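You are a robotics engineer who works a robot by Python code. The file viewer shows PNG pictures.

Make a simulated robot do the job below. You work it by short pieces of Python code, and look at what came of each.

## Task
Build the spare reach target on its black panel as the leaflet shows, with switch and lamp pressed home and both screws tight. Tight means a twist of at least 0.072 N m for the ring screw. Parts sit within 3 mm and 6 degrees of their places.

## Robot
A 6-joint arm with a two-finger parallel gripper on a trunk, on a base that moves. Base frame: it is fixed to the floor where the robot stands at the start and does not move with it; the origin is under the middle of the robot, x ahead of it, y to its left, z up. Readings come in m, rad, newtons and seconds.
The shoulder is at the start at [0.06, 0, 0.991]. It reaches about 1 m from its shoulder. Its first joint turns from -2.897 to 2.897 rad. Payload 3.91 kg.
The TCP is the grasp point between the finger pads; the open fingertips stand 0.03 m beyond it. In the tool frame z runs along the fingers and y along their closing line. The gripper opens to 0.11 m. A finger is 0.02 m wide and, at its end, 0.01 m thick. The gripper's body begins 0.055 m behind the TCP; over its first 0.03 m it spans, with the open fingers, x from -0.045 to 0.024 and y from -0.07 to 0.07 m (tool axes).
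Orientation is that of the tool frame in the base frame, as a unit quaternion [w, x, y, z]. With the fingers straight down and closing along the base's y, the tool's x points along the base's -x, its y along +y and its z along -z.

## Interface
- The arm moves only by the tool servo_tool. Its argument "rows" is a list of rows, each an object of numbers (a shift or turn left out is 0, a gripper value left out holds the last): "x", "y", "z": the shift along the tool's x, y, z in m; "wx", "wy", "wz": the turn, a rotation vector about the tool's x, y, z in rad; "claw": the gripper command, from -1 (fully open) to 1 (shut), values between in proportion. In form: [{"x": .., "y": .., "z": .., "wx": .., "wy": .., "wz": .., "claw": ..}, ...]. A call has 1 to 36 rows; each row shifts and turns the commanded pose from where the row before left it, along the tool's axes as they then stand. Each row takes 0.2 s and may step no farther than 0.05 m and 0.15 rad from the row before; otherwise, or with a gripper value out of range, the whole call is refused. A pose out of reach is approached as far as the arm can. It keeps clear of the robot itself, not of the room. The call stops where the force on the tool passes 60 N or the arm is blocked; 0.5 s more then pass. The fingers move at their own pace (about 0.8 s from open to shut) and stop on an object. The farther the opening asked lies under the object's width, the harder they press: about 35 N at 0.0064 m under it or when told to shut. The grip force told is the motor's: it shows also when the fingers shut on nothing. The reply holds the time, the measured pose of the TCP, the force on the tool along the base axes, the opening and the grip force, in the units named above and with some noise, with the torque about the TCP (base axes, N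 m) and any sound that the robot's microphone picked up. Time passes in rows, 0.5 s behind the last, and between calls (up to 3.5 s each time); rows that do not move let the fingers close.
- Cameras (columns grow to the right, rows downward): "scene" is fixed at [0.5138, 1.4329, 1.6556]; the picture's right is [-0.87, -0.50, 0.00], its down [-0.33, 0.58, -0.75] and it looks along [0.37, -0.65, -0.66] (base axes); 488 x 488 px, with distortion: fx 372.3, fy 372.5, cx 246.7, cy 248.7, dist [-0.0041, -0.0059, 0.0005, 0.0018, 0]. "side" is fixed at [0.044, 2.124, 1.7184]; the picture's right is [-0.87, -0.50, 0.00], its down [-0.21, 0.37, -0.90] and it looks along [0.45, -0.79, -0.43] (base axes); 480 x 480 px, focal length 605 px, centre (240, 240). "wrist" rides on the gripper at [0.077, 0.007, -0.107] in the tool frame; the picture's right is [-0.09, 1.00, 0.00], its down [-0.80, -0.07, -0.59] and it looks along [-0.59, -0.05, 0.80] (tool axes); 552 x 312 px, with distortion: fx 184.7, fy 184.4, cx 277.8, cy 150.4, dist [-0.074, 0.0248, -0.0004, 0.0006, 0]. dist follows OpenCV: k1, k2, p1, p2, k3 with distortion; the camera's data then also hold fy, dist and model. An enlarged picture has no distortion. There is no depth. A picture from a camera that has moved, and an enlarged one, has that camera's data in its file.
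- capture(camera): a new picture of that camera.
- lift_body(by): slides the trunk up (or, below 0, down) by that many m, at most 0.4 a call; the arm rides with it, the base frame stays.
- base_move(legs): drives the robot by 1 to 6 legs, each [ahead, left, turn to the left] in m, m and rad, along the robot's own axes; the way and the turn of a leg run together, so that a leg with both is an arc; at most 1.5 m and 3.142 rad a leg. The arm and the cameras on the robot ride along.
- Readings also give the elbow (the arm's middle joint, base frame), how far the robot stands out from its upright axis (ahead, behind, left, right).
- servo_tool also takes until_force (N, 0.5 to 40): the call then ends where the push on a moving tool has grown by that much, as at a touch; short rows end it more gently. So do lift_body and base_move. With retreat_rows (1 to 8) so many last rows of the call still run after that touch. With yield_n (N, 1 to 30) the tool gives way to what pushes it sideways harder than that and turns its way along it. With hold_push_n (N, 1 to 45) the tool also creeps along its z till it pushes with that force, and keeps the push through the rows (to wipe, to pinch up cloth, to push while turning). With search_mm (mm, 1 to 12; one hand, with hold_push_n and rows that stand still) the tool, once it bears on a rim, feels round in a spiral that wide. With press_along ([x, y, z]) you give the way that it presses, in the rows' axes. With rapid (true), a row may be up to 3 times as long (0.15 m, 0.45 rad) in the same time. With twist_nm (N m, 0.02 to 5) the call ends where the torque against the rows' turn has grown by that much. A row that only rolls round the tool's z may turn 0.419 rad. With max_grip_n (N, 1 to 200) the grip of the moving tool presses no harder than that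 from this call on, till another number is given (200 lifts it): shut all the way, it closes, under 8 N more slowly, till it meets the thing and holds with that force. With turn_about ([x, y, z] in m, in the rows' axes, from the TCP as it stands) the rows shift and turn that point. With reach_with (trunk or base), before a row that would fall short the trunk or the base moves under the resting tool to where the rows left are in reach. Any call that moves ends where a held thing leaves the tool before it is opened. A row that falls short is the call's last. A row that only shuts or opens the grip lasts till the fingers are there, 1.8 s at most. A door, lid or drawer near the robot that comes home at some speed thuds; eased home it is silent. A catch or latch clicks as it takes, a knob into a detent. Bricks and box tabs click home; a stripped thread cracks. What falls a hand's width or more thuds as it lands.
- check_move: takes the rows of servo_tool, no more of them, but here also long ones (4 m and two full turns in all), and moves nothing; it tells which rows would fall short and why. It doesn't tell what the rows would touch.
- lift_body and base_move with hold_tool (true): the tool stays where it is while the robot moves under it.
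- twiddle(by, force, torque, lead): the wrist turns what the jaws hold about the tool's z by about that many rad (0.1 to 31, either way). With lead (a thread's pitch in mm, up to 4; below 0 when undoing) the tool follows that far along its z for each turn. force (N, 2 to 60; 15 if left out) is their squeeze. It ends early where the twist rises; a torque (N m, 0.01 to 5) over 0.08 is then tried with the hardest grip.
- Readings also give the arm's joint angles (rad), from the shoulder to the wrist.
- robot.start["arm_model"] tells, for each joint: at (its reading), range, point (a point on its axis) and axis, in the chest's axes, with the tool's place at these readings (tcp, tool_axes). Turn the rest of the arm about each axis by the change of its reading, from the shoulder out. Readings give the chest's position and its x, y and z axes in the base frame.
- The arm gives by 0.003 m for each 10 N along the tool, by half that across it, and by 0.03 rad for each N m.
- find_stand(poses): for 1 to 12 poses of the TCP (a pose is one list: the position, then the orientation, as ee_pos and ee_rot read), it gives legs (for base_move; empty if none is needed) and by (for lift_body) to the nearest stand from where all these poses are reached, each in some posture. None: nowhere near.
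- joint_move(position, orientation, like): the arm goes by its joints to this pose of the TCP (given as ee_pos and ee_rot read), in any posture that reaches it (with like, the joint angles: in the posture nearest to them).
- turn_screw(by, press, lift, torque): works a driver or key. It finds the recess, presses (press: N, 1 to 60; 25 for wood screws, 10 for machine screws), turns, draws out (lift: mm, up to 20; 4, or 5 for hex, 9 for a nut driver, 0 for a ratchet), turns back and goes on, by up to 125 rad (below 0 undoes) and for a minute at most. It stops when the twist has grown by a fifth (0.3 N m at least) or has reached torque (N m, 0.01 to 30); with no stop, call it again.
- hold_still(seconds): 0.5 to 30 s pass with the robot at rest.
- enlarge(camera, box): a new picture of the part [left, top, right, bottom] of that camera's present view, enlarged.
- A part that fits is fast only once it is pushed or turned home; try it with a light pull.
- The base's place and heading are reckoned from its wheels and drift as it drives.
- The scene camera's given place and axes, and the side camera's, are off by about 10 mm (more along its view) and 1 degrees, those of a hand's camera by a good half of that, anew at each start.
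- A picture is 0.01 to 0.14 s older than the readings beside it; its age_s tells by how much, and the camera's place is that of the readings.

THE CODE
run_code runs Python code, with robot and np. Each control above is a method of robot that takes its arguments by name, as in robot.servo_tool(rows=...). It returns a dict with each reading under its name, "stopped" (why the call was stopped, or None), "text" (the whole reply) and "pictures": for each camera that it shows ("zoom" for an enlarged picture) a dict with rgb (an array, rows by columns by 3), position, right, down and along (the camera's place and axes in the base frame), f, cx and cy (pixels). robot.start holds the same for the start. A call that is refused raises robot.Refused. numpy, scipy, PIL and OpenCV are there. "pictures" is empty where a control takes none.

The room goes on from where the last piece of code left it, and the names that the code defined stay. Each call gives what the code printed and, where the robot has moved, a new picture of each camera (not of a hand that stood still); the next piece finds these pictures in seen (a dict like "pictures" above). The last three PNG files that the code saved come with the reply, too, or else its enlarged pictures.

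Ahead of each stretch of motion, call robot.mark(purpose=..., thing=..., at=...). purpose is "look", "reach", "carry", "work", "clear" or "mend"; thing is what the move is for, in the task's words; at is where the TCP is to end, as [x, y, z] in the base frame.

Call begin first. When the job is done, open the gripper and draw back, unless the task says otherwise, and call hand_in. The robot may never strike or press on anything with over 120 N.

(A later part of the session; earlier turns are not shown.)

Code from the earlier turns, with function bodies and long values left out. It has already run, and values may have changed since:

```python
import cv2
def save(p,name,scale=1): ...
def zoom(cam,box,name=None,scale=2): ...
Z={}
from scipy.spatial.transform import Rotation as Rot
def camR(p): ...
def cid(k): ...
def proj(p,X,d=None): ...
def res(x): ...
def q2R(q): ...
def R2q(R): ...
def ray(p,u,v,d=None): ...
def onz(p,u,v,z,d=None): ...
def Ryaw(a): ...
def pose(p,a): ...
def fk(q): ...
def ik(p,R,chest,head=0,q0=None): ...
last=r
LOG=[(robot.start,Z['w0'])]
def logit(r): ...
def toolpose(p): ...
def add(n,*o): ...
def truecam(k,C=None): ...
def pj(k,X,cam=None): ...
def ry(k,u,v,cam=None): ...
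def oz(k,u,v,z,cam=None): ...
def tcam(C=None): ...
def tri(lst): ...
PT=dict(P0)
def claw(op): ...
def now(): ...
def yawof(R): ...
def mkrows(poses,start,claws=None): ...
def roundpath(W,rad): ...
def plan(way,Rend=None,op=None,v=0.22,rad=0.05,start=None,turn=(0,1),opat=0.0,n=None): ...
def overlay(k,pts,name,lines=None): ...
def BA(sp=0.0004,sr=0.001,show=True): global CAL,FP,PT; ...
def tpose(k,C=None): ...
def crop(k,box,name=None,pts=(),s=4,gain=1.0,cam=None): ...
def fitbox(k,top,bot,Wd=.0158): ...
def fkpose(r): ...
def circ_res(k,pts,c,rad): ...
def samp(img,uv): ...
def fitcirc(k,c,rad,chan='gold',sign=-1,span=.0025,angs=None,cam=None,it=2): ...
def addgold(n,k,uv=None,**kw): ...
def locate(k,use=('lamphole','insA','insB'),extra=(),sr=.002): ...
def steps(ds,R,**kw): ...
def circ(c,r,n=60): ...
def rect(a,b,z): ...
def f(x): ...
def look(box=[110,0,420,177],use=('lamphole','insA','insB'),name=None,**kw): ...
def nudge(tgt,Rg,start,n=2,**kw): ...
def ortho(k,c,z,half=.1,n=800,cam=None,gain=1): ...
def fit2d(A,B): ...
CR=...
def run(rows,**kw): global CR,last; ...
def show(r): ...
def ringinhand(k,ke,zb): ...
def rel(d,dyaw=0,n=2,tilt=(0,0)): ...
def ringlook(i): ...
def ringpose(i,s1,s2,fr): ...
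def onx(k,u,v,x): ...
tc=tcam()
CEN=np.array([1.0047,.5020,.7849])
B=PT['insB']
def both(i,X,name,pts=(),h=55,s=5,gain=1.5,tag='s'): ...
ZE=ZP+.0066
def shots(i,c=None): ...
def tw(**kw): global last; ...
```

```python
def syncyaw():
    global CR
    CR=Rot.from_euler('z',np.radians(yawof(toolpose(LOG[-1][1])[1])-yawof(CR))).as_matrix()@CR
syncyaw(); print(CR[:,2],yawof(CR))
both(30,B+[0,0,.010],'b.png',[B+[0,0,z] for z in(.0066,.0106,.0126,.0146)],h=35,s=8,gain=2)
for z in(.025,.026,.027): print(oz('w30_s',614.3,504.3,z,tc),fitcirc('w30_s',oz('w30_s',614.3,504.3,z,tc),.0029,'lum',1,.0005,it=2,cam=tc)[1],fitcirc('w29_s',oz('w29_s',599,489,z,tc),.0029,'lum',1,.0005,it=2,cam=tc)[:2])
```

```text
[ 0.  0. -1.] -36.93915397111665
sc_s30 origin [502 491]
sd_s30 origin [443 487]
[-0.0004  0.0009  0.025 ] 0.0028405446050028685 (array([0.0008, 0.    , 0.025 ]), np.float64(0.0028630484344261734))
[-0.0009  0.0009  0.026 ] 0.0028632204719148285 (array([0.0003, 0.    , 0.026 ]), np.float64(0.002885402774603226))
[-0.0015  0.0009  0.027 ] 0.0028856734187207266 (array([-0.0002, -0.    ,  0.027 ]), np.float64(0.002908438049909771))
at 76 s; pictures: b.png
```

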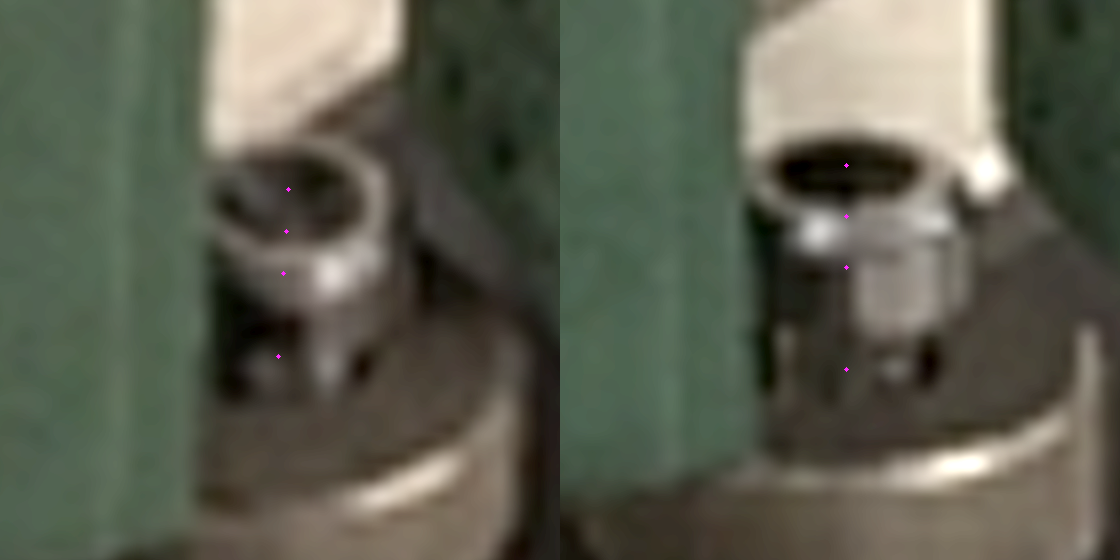

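```python
d=CR@np.array([-.0008,.0007,0])
rows=rel(d,45,6)
run(rows)
Z['w31_s']=zoom('wrist',[232,80,324,132])
print('head in tool',fitcirc('w31_s',[0,0,.026],.00287,'lum',1,.0015,it=3,cam=tc))
r=tw(by=10.4,force=15,torque=.08,lead=.8); syncyaw()
shots(32); crop('w32_s',[400,220,800,560],'a.png',s=3,gain=2)
both(32,B+[0,0,.010],'b.png',[B+[0,0,z] for z in(.0066,.0106,.0126,.0146)],h=35,s=8,gain=2)
```

```text
t: 78.1 | ee_pos: [0.9386, 0.5341, 0.8252] | ee_rot: [0.0, -0.072, 0.997, -0.001] | ft_force: [0.3, 0.0, -0.2] | ft_torque: [0.0, -0.03, -0.01] | opening: 0.0158 | grasp_force: 0.1 | joint angles: [-0.661, 0.883, 0.0, 1.396, -0.002, 0.864, 0.527] | joints allow a turn about the tool's z of: [2.443, -3.491]
  cam-based [0.9371 0.5355 0.8243] yaw 8.14 z [-0.0022 -0.0023 -1.    ]
head in tool (array([0.0005, 0.0004, 0.026 ]), np.float64(0.0028813523116464883), 3.266538370799168e-05, 90)
t: 102.3 | ee_pos: [0.9364, 0.5368, 0.8245] | ee_rot: [0.0, 0.409, 0.912, -0.005] | ft_force: [-0.5, -0.3, 1.0] | mean force: [0.34, -0.83, -0.12] | ft_torque: [0.01, -0.02, 0.02] | opening: 0.015 | grasp_force: 0.0 | joint angles: [-0.663, 0.885, 0.0, 1.393, -0.005, 0.873, 1.518] | fingers rolled: 10.402 | strokes: 5
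  cam-based [0.9354 0.5365 0.8249] yaw -48.35 z [-0.0049 -0.0069 -1.    ]
sc_s32 origin [502 491]
sd_s32 origin [443 487]
at 102 s; pictures: scene, wrist, side, a.png, b.png
```

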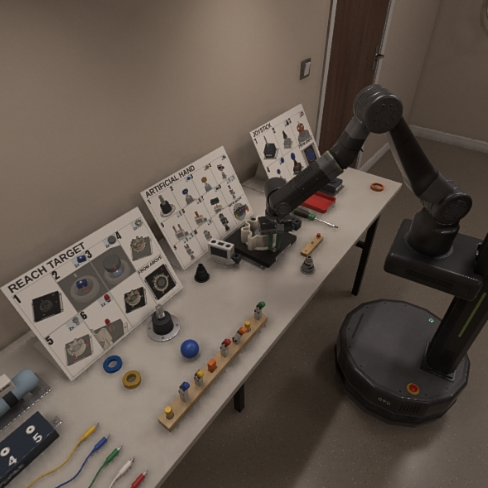

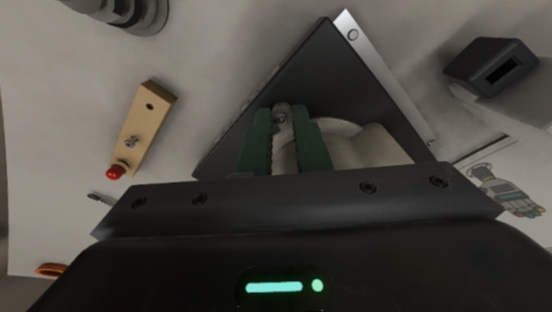

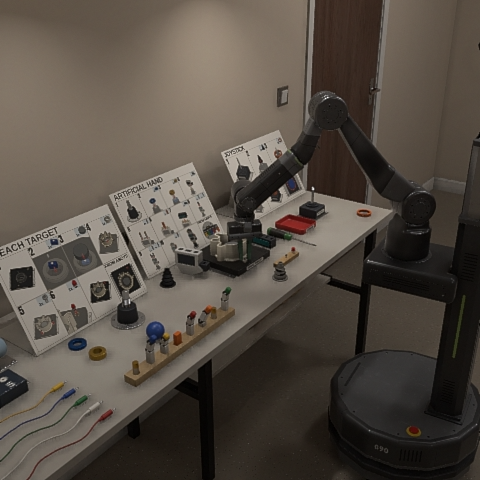

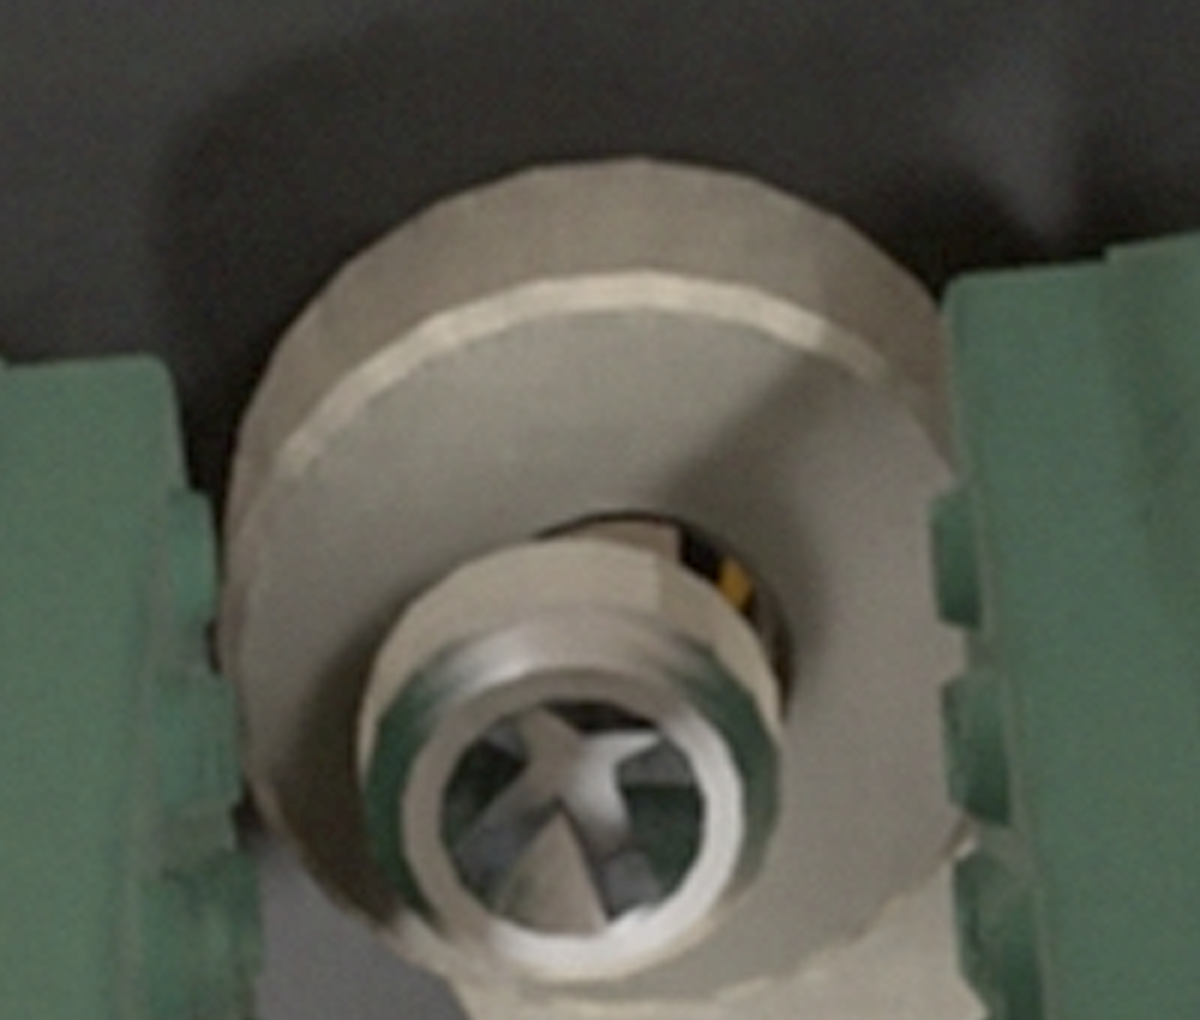

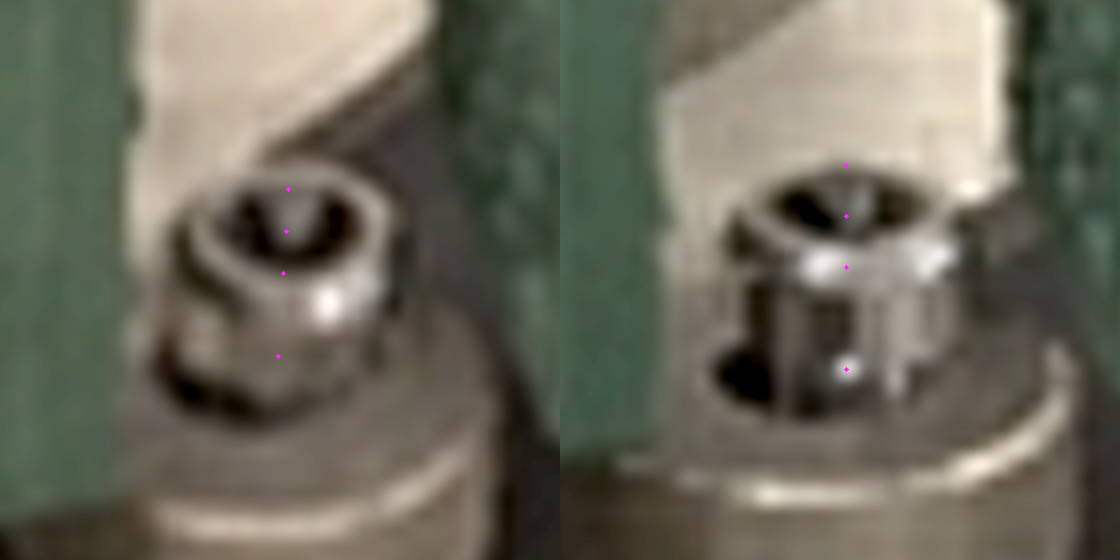

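```python
a=Z['sc_s30']['rgb'].mean(2); b=Z['sc_s32']['rgb'].mean(2); a2=Z['sc_s26']['rgb'].mean(2)
save(np.dstack([a,b,b])[50:300,50:320],'a.png',4)
def shift(a,b,box):
    l,t,r,bt=[v//2 for v in box]; A=a[t:bt,l:r].astype('f4'); Bm=b[t:bt,l:r].astype('f4'); W=np.eye(2,3,dtype='f4')
    cc,W=cv2.findTransformECC(A,Bm,W,cv2.MOTION_TRANSLATION,(3,100,1e-6),None,3); return 2*W[:,2]
for n,bx in[('lobe4',(210,360,310,420)),('lobe3',(130,260,230,320)),('lobe2',(175,165,270,220)),('lobe1',(305,120,375,160))]:
    print(n,shift(a2,a,bx),shift(a,b,bx))
print(pj('sc_s32',CEN+[.001,0,.055])-pj('sc_s32',CEN+[0,0,.055]),pj('sc_s32',CEN+[0,.001,.055])-pj('sc_s32',CEN+[0,0,.055]))
```

```text
lobe4 [-0.5312 -0.4525] [-2.8512  1.0172]
lobe3 [-0.4965 -0.3533] [-1.8207  0.7254]
lobe2 [-0.1042 -0.223 ] [-0.8148  0.8331]
lobe1 [-0.2744 -0.1303] [0.735  1.2462]
[-2.9501 -1.0346] [-1.6281  1.7574]
at 102 s; pictures: a.png
```

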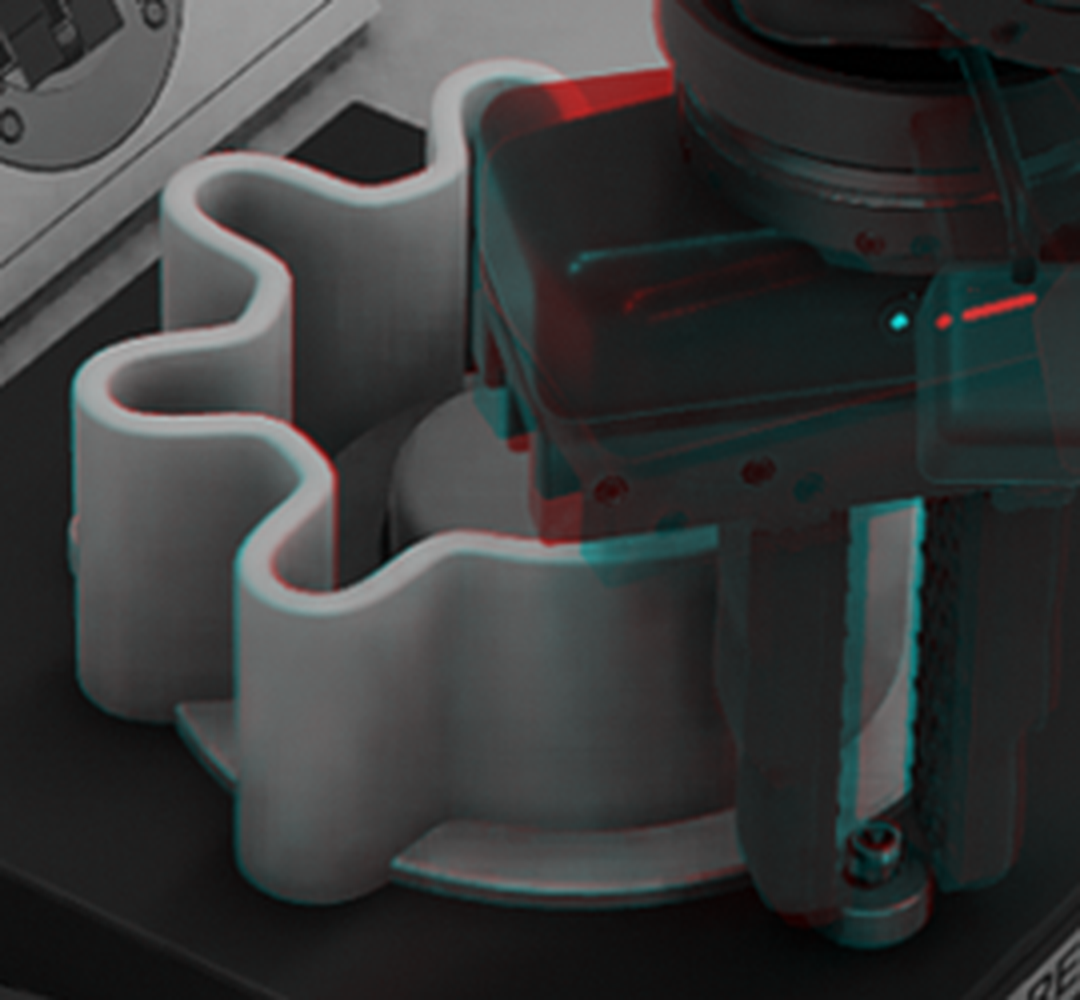

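```python
def roll(dyaw,d=(0,0,0)):
    n=int(np.ceil(abs(np.radians(dyaw))/.4)); rows=[dict(wz=-float(np.radians(dyaw))/n) for _ in range(n)]
    if np.any(d):
        t=(CR@Rot.from_rotvec([0,0,-np.radians(dyaw)]).as_matrix()).T@np.array(d); rows.append(dict(x=float(t[0]),y=float(t[1]),z=float(t[2])))
    return rows
def headintool(i):
    Z['w%d_s'%i]=zoom('wrist',[232,80,324,132]); k='w%d_s'%i
    best=min([fitcirc(k,[x,y,.026],.00287,'lum',1,.001,it=3,cam=tc) for x in(-.001,0,.001) for y in(-.001,0,.001)],key=lambda f:f[2]+abs(f[1]-.00287)); print('head in tool',best); return best[0]
headintool(32)
run(roll(41-yawof(CR)))
h=headintool(33)
if np.hypot(*h[:2])<.0013:
    r=tw(by=14.0,force=15,torque=.08,lead=.8); syncyaw()
    shots(34); crop('w34_s',[400,220,800,560],'a.png',s=3,gain=2)
    both(34,B+[0,0,.010],'b.png',[B+[0,0,z] for z in(.0066,.0106,.0126,.0146)],h=35,s=8,gain=2); save(Z['sc_s34'],'c.png',2)
    headintool(34)
```

```text
head in tool (array([ 0.    , -0.0005,  0.026 ]), np.float64(0.002831049087750045), 2.1056509349816864e-05, 90)
t: 103.6 | ee_pos: [0.9363, 0.5364, 0.8249] | ee_rot: [-0.005, -0.351, 0.936, -0.003] | ft_force: [-0.9, 1.2, 0.2] | ft_torque: [0.02, 0.0, -0.02] | opening: 0.0149 | grasp_force: 0.1 | joint angles: [-0.663, 0.885, 0.0, 1.391, -0.002, 0.876, -0.045] | joints allow a turn about the tool's z of: [2.967, -2.967]
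  cam-based [0.9375 0.5352 0.8251] yaw 40.98 z [-0.0083 -0.0073 -0.9999]
head in tool (array([0.0005, 0.0001, 0.026 ]), np.float64(0.002877274937076817), 4.973084452557556e-05, 90)
t: 134.9 | ee_pos: [0.9365, 0.5357, 0.8252] | ee_rot: [-0.006, 0.357, 0.934, -0.007] | ft_force: [0.2, -0.3, -0.2] | mean force: [1.27, 0.56, -0.49] | ft_torque: [-0.02, 0.01, -0.02] | opening: 0.0147 | grasp_force: 0.1 | joint angles: [-0.661, 0.885, 0.0, 1.388, 0.005, 0.885, 1.4] | fingers rolled: 13.998 | strokes: 6
  cam-based [0.9343 0.5355 0.8252] yaw -42.07 z [-0.0173 -0.0088 -0.9998]
sc_s34 origin [502 491]
sd_s34 origin [443 487]
head in tool (array([0.0005, 0.001 , 0.026 ]), np.float64(0.002795137101527056), 3.0124966505516325e-05, 90)
at 135 s; pictures: scene, wrist, side, a.png, b.png, c.png
```

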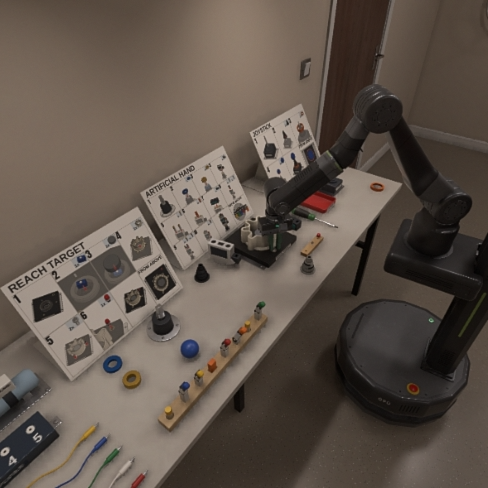

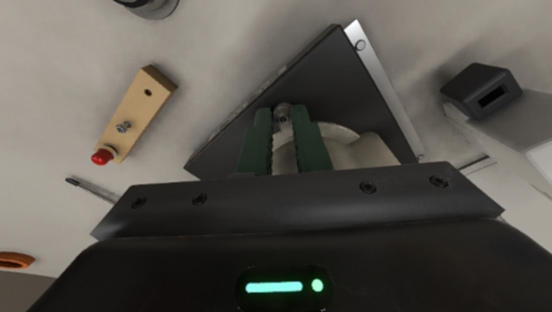

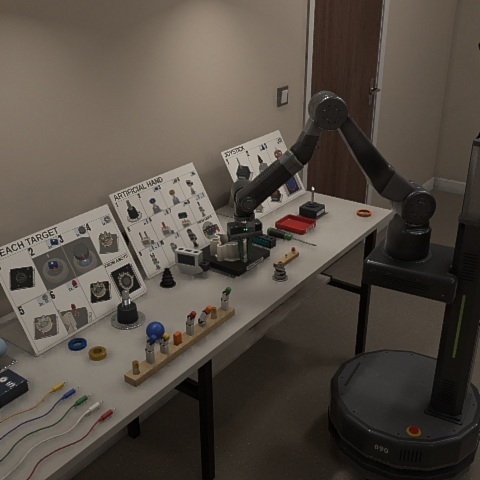

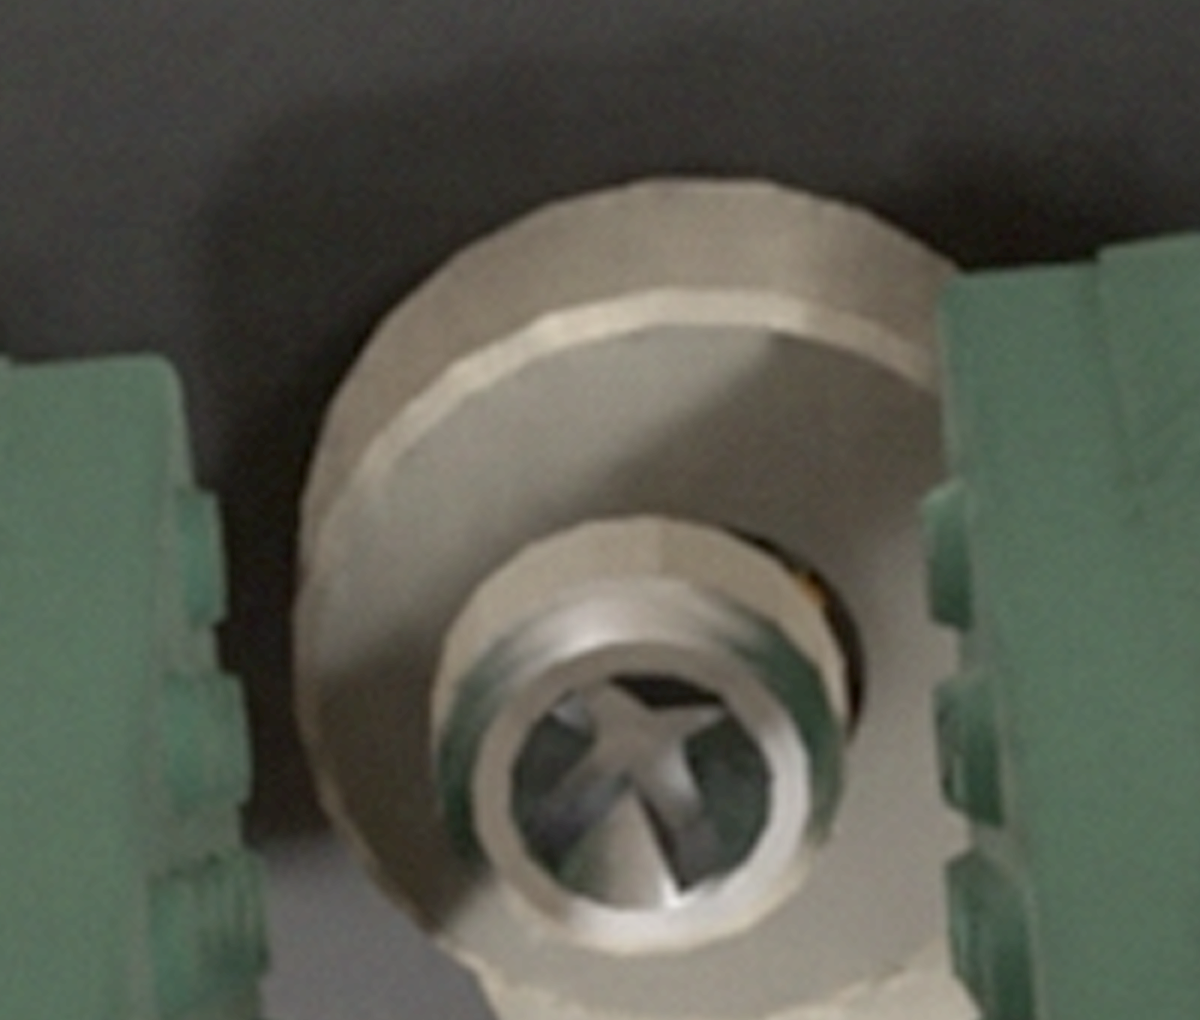

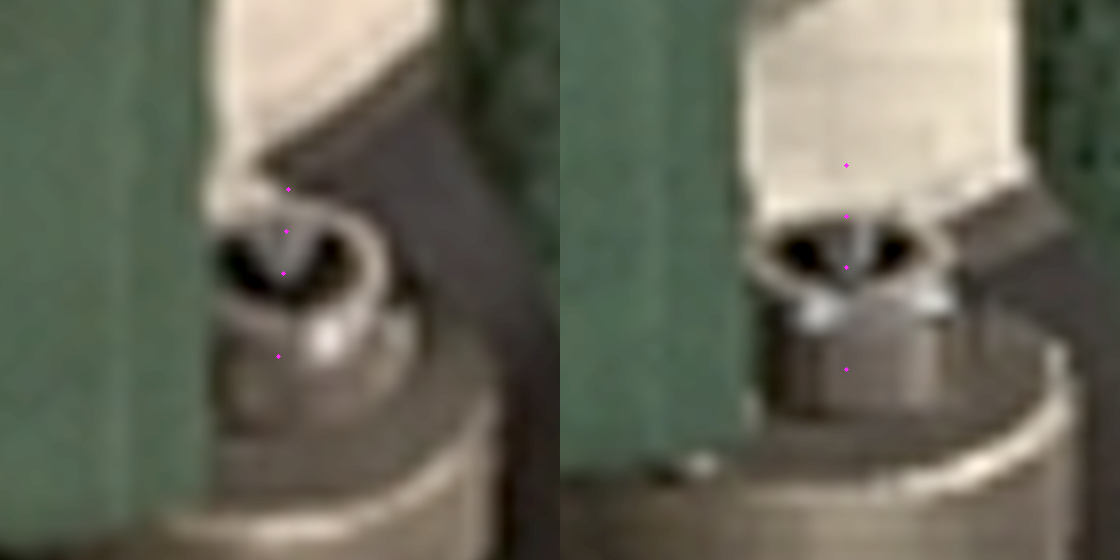

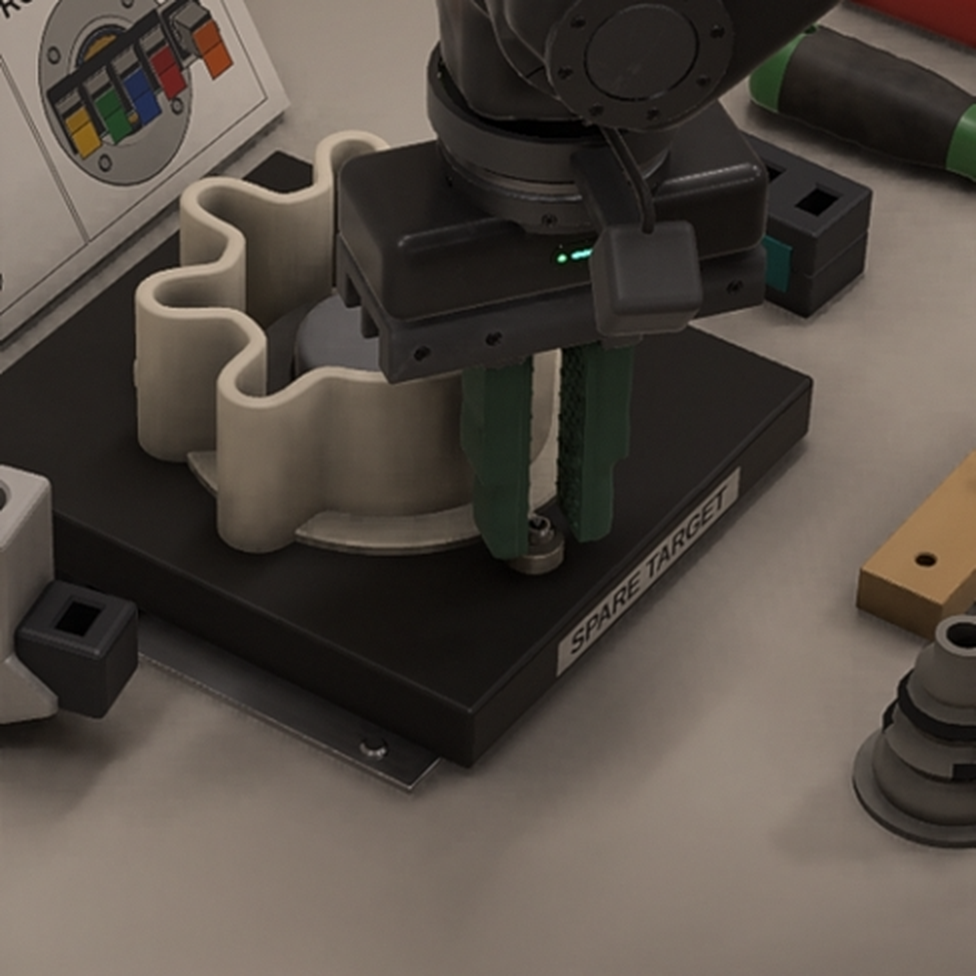

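```python
tp,TR=tpose('w34_s'); CR=TR.copy()
hz=B+[0,0,.0111]
print('head in tool at z .029',oz('w34_s',400+641/3,220+797/3,.029,tc))
d=np.array([B[0],B[1],.8226])-(hz-TR@oz('w34_s',400+641/3,220+797/3,.029,tc)); print(d)
rows=nudge(d,Ryaw(np.radians(20)),(np.zeros(3),CR),8)
run(rows)
shots(35); Z['w35_A']=zoom('wrist',[110,125,202,177],'c.png'); crop('w35_s',[400,220,800,560],'a.png',s=3,gain=2); save(Z['w35_all'],'b.png',2); headintool(35)
```

```text
head in tool at z .029 [-0.0011  0.0009  0.029 ]
[ 0.001  -0.0003 -0.0024]
t: 136.8 | ee_pos: [0.9363, 0.5345, 0.8238] | ee_rot: [0.003, -0.175, 0.985, -0.002] | ft_force: [0.3, 0.8, 2.2] | ft_torque: [0.02, 0.03, 0.01] | opening: 0.0147 | grasp_force: 0.1 | joint angles: [-0.663, 0.885, 0.0, 1.401, -0.009, 0.85, 0.325] | joints allow a turn about the tool's z of: [2.618, -3.316]
  cam-based [0.9358 0.5351 0.8218] yaw 20.16 z [ 0.0055 -0.0031 -1.    ]
head in tool (array([0.0006, 0.0004, 0.026 ]), np.float64(0.0028324156398199015), 5.223474417484519e-05, 90)
at 137 s; pictures: scene, wrist, side, c.png, a.png, b.png
```

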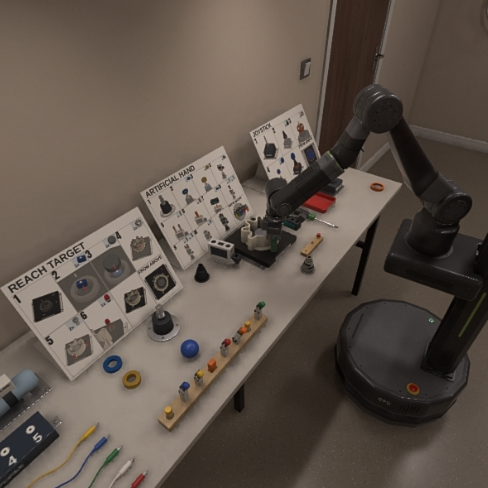

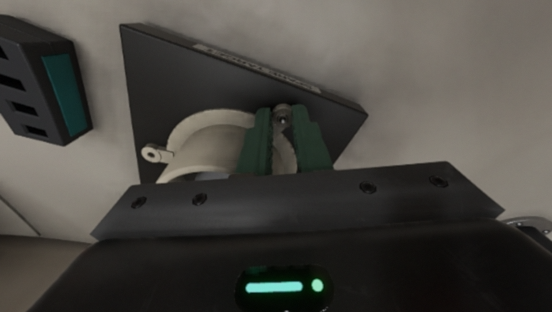

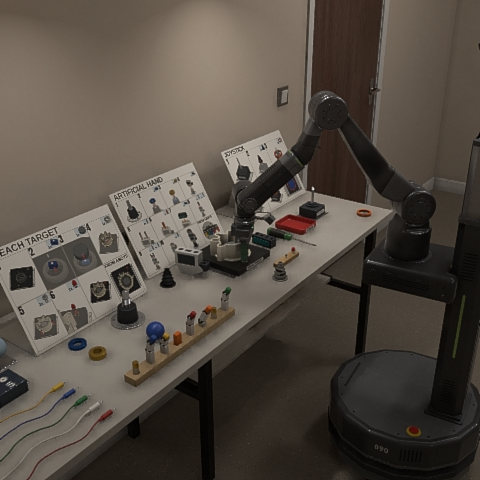

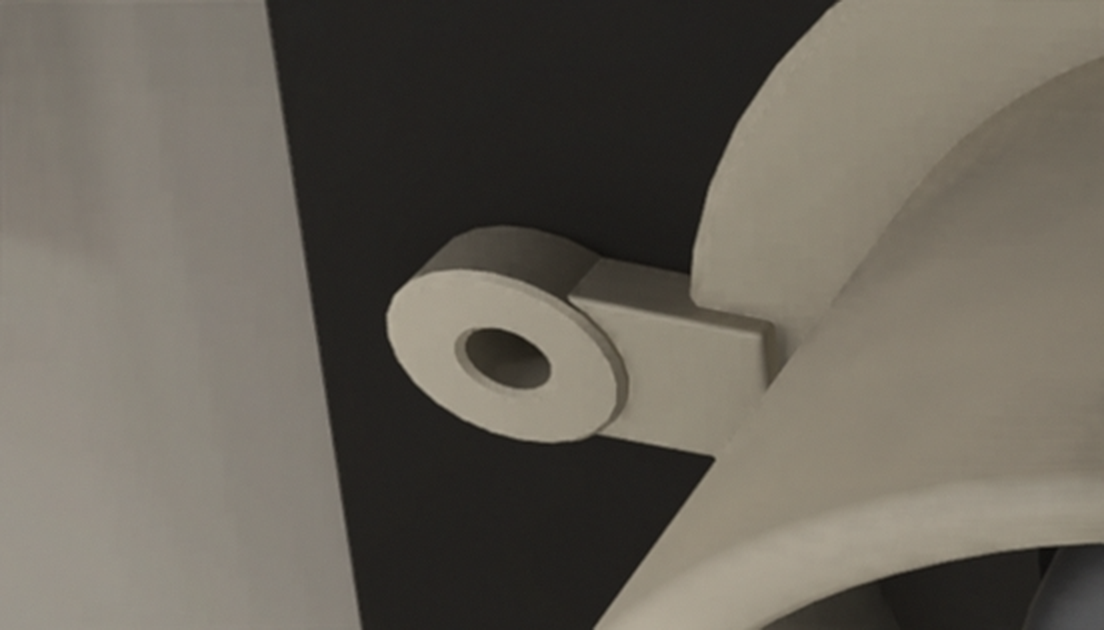

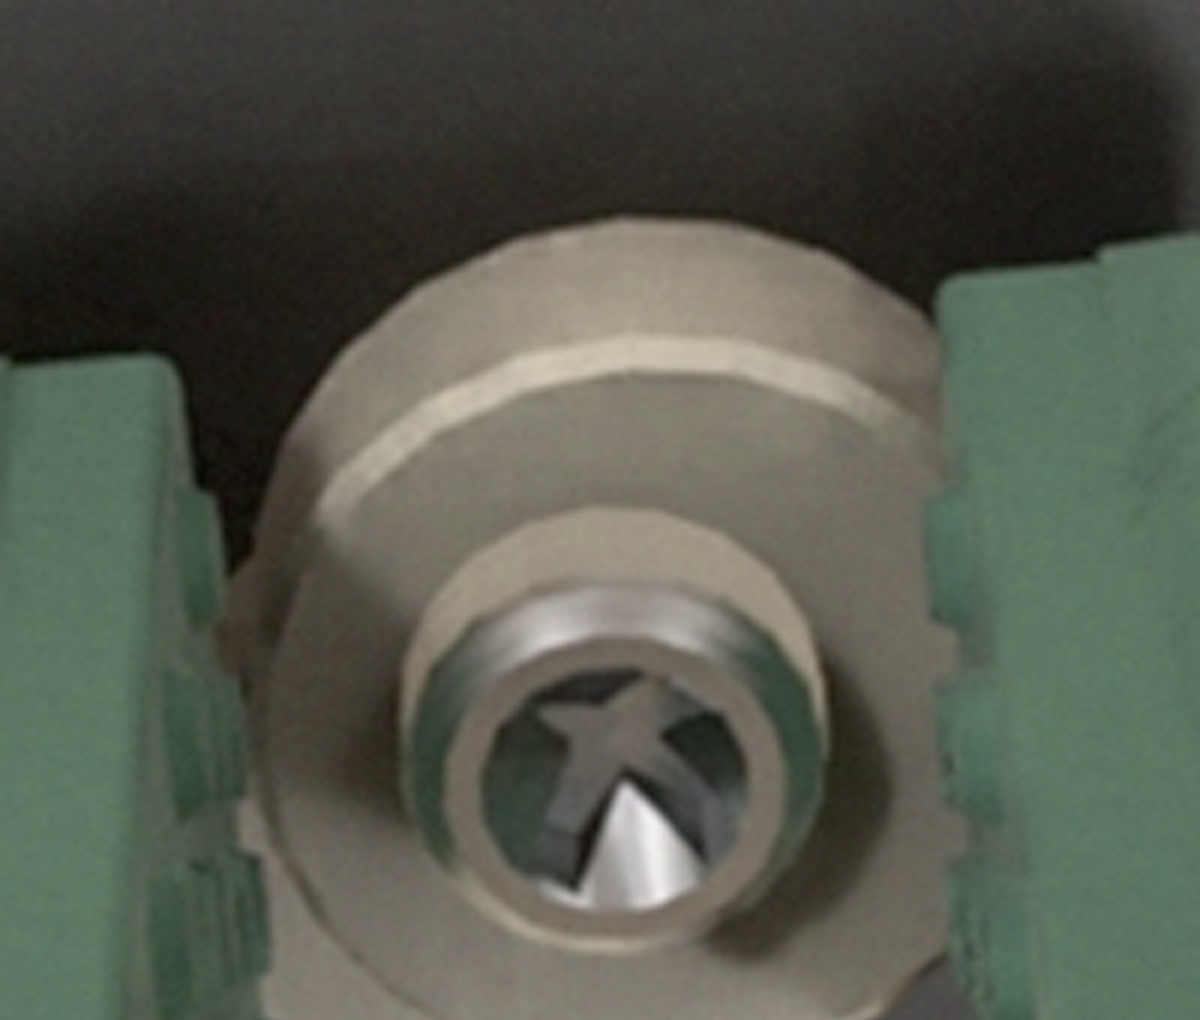

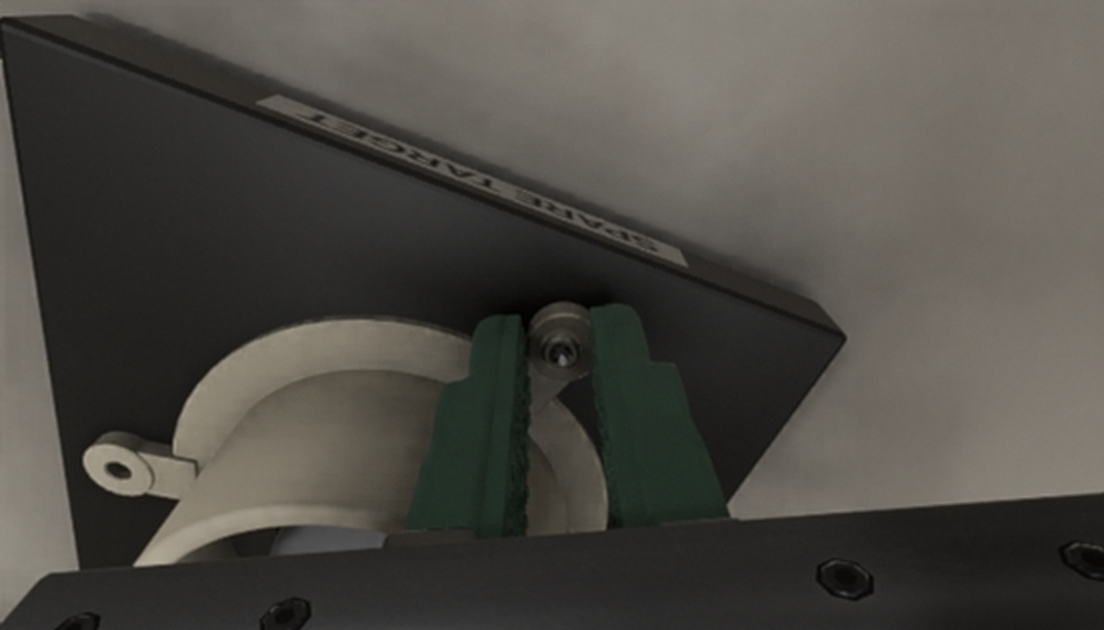

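```python
u=pj('w35_s',[.0006,.0004,.026],tc)
tp,TR=locate('w35_s',use=(),extra=[('w35_all',PT['pFR'],(0,22)),('w35_all',PT['pFL'],(847,338)),('w35_s',hz,u)])
print('head in tool',TR.T@(hz-tp))
c=fitcirc('w35_A',oz('w35_A',508,358,ZE-.0003),.0032,'lum',1,.0008,it=3); print(c,c[0]-PT['insA'])
c=fitcirc('w35_s',[B[0],B[1]+.001,ZE],.009,'lum',-1,.0015,angs=range(140,260,2),it=3); print(c,c[0]-B)
b=Z['sc_s35']['rgb'].mean(2)
J=np.array([pj('sc_s32',CEN+[.001,0,.055])-pj('sc_s32',CEN+[0,0,.055]),pj('sc_s32',CEN+[0,.001,.055])-pj('sc_s32',CEN+[0,0,.055])]).T
for n,bx in[('lobe4',(210,360,310,420)),('lobe3',(130,260,230,320)),('lobe2',(175,165,270,220)),('lobe1',(305,120,375,160))]: print(n,np.linalg.solve(J,shift(a2,b,bx)))
both(35,B+[0,0,.010],'b.png',[tp+TR@np.array([sx*.0096,sy*.0081,.03]) for sx in(-1,1) for sy in(-1,1)],h=70,s=4,gain=2)
```

```text
located [0.9367 0.535  0.8223] yaw 20.05 [ 0.0056 -0.0062 -1.    ] tip [0.9369 0.5349 0.7923] res [-0.7334  0.0454 -1.7724  0.901   0.6934 -0.1995]
head in tool [0.0004 0.0004 0.0263]
(array([1.0036, 0.4264, 0.7912]), np.float64(0.00319099071013552), 3.0341762724611686e-05, 90) [0.0001 0.0005 0.0063]
(array([0.9364, 0.5361, 0.7915]), np.float64(0.008713668992759313), 3.3247252662961004e-05, 60) [0.0001 0.001  0.0066]
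lobe4 [0.7545 1.003 ]
lobe3 [0.4769 0.6928]
lobe2 [0.0806 0.5851]
lobe1 [-0.2183  0.7059]
sc_s35 origin [467 456]
sd_s35 origin [408 452]
at 137 s; pictures: b.png
```

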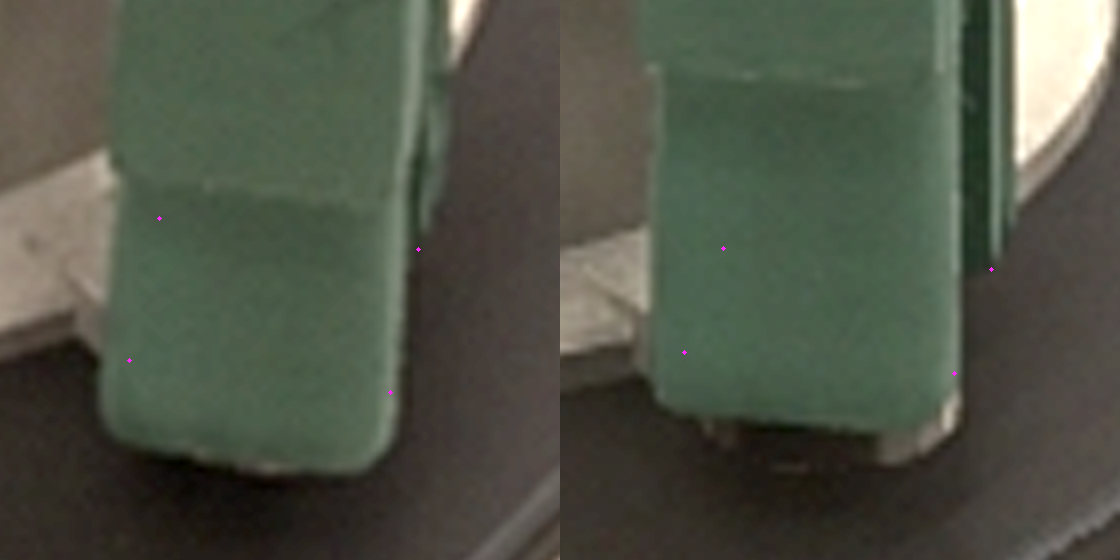

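```python
run([dict(x=.0002,y=.0002,z=-.0005,wz=-.14),dict(wz=-.2),{},{},{}])
if last['mean force'][2]<1.0:
    r=tw(by=9.0,force=15,torque=.12,lead=.3); syncyaw()
    shots(36); crop('w36_s',[400,220,800,560],'a.png',s=3,gain=2)
    both(36,B+[0,0,.010],'b.png',[B+[0,0,z] for z in(.0066,.0106,.0126,.0146)],h=35,s=8,gain=2); headintool(36)
    print(r['text'])
```

```text
t: 137.8 | ee_pos: [0.9368, 0.5354, 0.8238] | ee_rot: [0.002, -0.34, 0.94, -0.002] | ft_force: [-1.7, 0.9, 0.5] | mean force: [-1.79, -0.24, -0.15] | ft_torque: [-0.01, -0.02, -0.02] | opening: 0.0147 | grasp_force: 0.0 | joint angles: [-0.663, 0.883, 0.0, 1.4, -0.007, 0.857, -0.019] | joints allow a turn about the tool's z of: [2.967, -2.967]
  cam-based [0.9364 0.5346 0.8242] yaw 39.84 z [ 0.0019 -0.0044 -1.    ]
t: 159.2 | ee_pos: [0.9357, 0.5367, 0.8245] | ee_rot: [0.0, -0.196, 0.981, -0.006] | ft_force: [0.4, -0.1, 1.2] | mean force: [-0.31, -1.12, 0.28] | ft_torque: [0.0, -0.02, 0.06] | opening: 0.0151 | grasp_force: 0.1 | joint angles: [-0.668, 0.885, 0.0, 1.398, -0.016, 0.864, 0.291] | fingers rolled: 4.485 | strokes: 5 | stopped: the twist at the wrist rose to the torque asked for
  cam-based [0.9347 0.537  0.8236] yaw 22.64 z [ 0.0017 -0.013  -0.9999]
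sc_s36 origin [502 491]
sd_s36 origin [443 487]
head in tool (array([ 0.0011, -0.0007,  0.026 ]), np.float64(0.002737350191775173), 5.817621810055851e-05, 90)
t: 159.2
ee_pos: [0.9357, 0.5367, 0.8245]
ee_rot: [0.0, -0.196, 0.981, -0.006]
ft_force: [0.4, -0.1, 1.2]
mean force: [-0.31, -1.12, 0.28]
ft_torque: [0.0, -0.02, 0.06]
opening: 0.0151
grasp_force: 0.1
joint angles: [-0.668, 0.885, 0.0, 1.398, -0.016, 0.864, 0.291]
elbow: [0.705, 0.4379, 1.3042]
trunk travel left (down, up): [-0.406, 0.134]
robot x, y, heading: [0.4122, 0.2497, 0.004]
stands out: [0.577, 0.28, 0.395, 0.28]
chest position: [0.4125, 0.2504, 0.9916]
chest axes: [[1.0, 0.0085, -0.0012], [-0.0085, 1.0, -0.0012], [0.0012, 0.0012, 1.0]]
fingers rolled: 4.485
strokes: 5
stopped: the twist at the wrist rose to the torque asked for
at 159 s; pictures: scene, wrist, side, a.png, b.png
```

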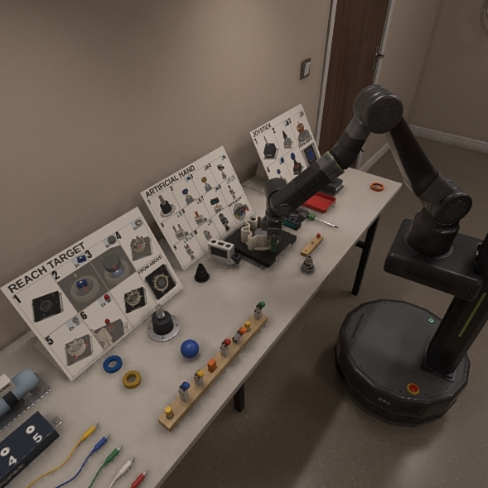

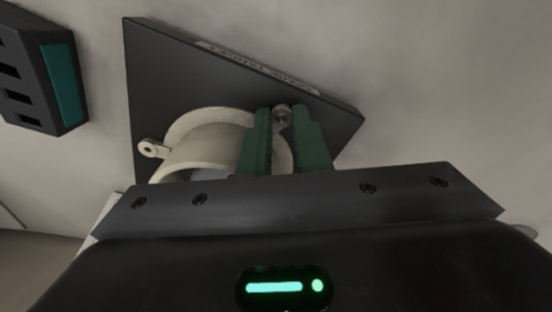

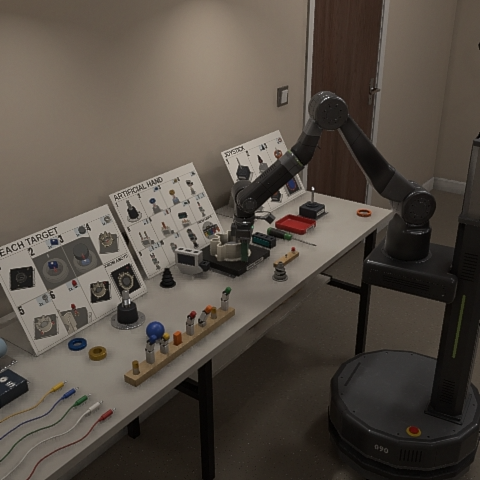

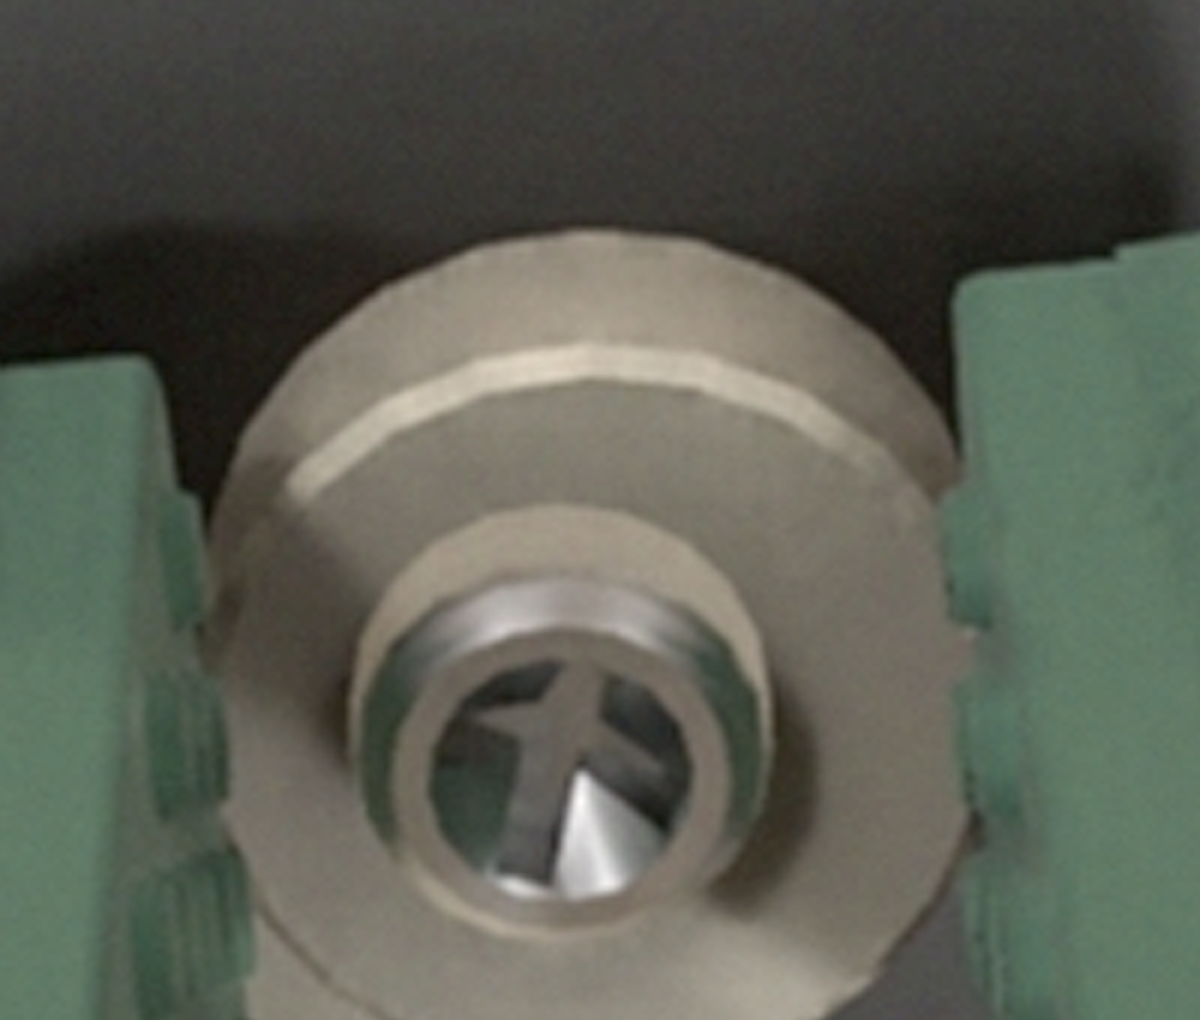

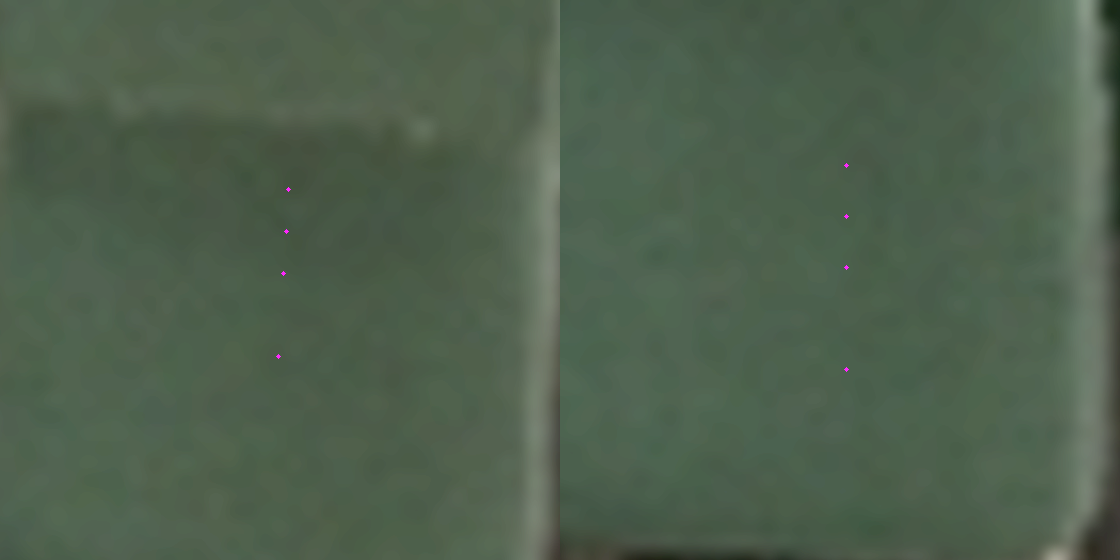

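```python
tp,TR=now()
def settilt(f=.6):
    global CR
    R=toolpose(LOG[-1][1])[1]; Ry=Ryaw(np.radians(yawof(R))); CR=Rot.from_rotvec(Rot.from_matrix(R@Ry.T).as_rotvec()*f).as_matrix()@Ry
settilt(); tp=np.array([.9357,.5362,.824])
S=PT['scr1']; tgt=S+[0,0,.03+.008]
robot.mark(purpose='reach',thing='screw',at=(S+[0,0,.026]).tolist())
rows=plan([tp+[0,0,.035],tgt+[0,0,.035],tgt],Ryaw(np.radians(-10)),op=.02,opat=.3,rad=.022,start=(tp,CR),turn=(.1,.9),v=.16)
run(rows)
Z['w37_s']=zoom('wrist',[232,80,324,132],'a.png'); Z['w37_all']=zoom('wrist',[170,60,390,185],'c.png'); Z['sc_s37']=zoom('scene',[230,205,310,285]); Z['sd_s37']=zoom('side',[205,215,285,295])
both(37,B+[0,0,.010],'b.png',[B+[0,0,z] for z in(.0066,.0106,.0126,.0146)],h=40,s=7,gain=1.5)
```

```text
t: 162.0 | ee_pos: [0.8365, 0.421, 0.8229] | ee_rot: [0.004, 0.083, 0.997, -0.001] | ft_force: [-0.2, 0.6, -0.4] | ft_torque: [0.02, -0.03, -0.03] | opening: 0.0203 | grasp_force: 0.1 | joint angles: [-0.597, 0.691, 0.0, 1.855, -0.01, 0.59, 0.782] | joints allow a turn about the tool's z of: [2.094, -3.665]
  cam-based [0.8369 0.4226 0.8233] yaw -9.70 z [ 0.0074 -0.0017 -1.    ]
sc_s37 origin [497 486]
sd_s37 origin [438 482]
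at 162 s; pictures: scene, wrist, side, a.png, c.png, b.png
```

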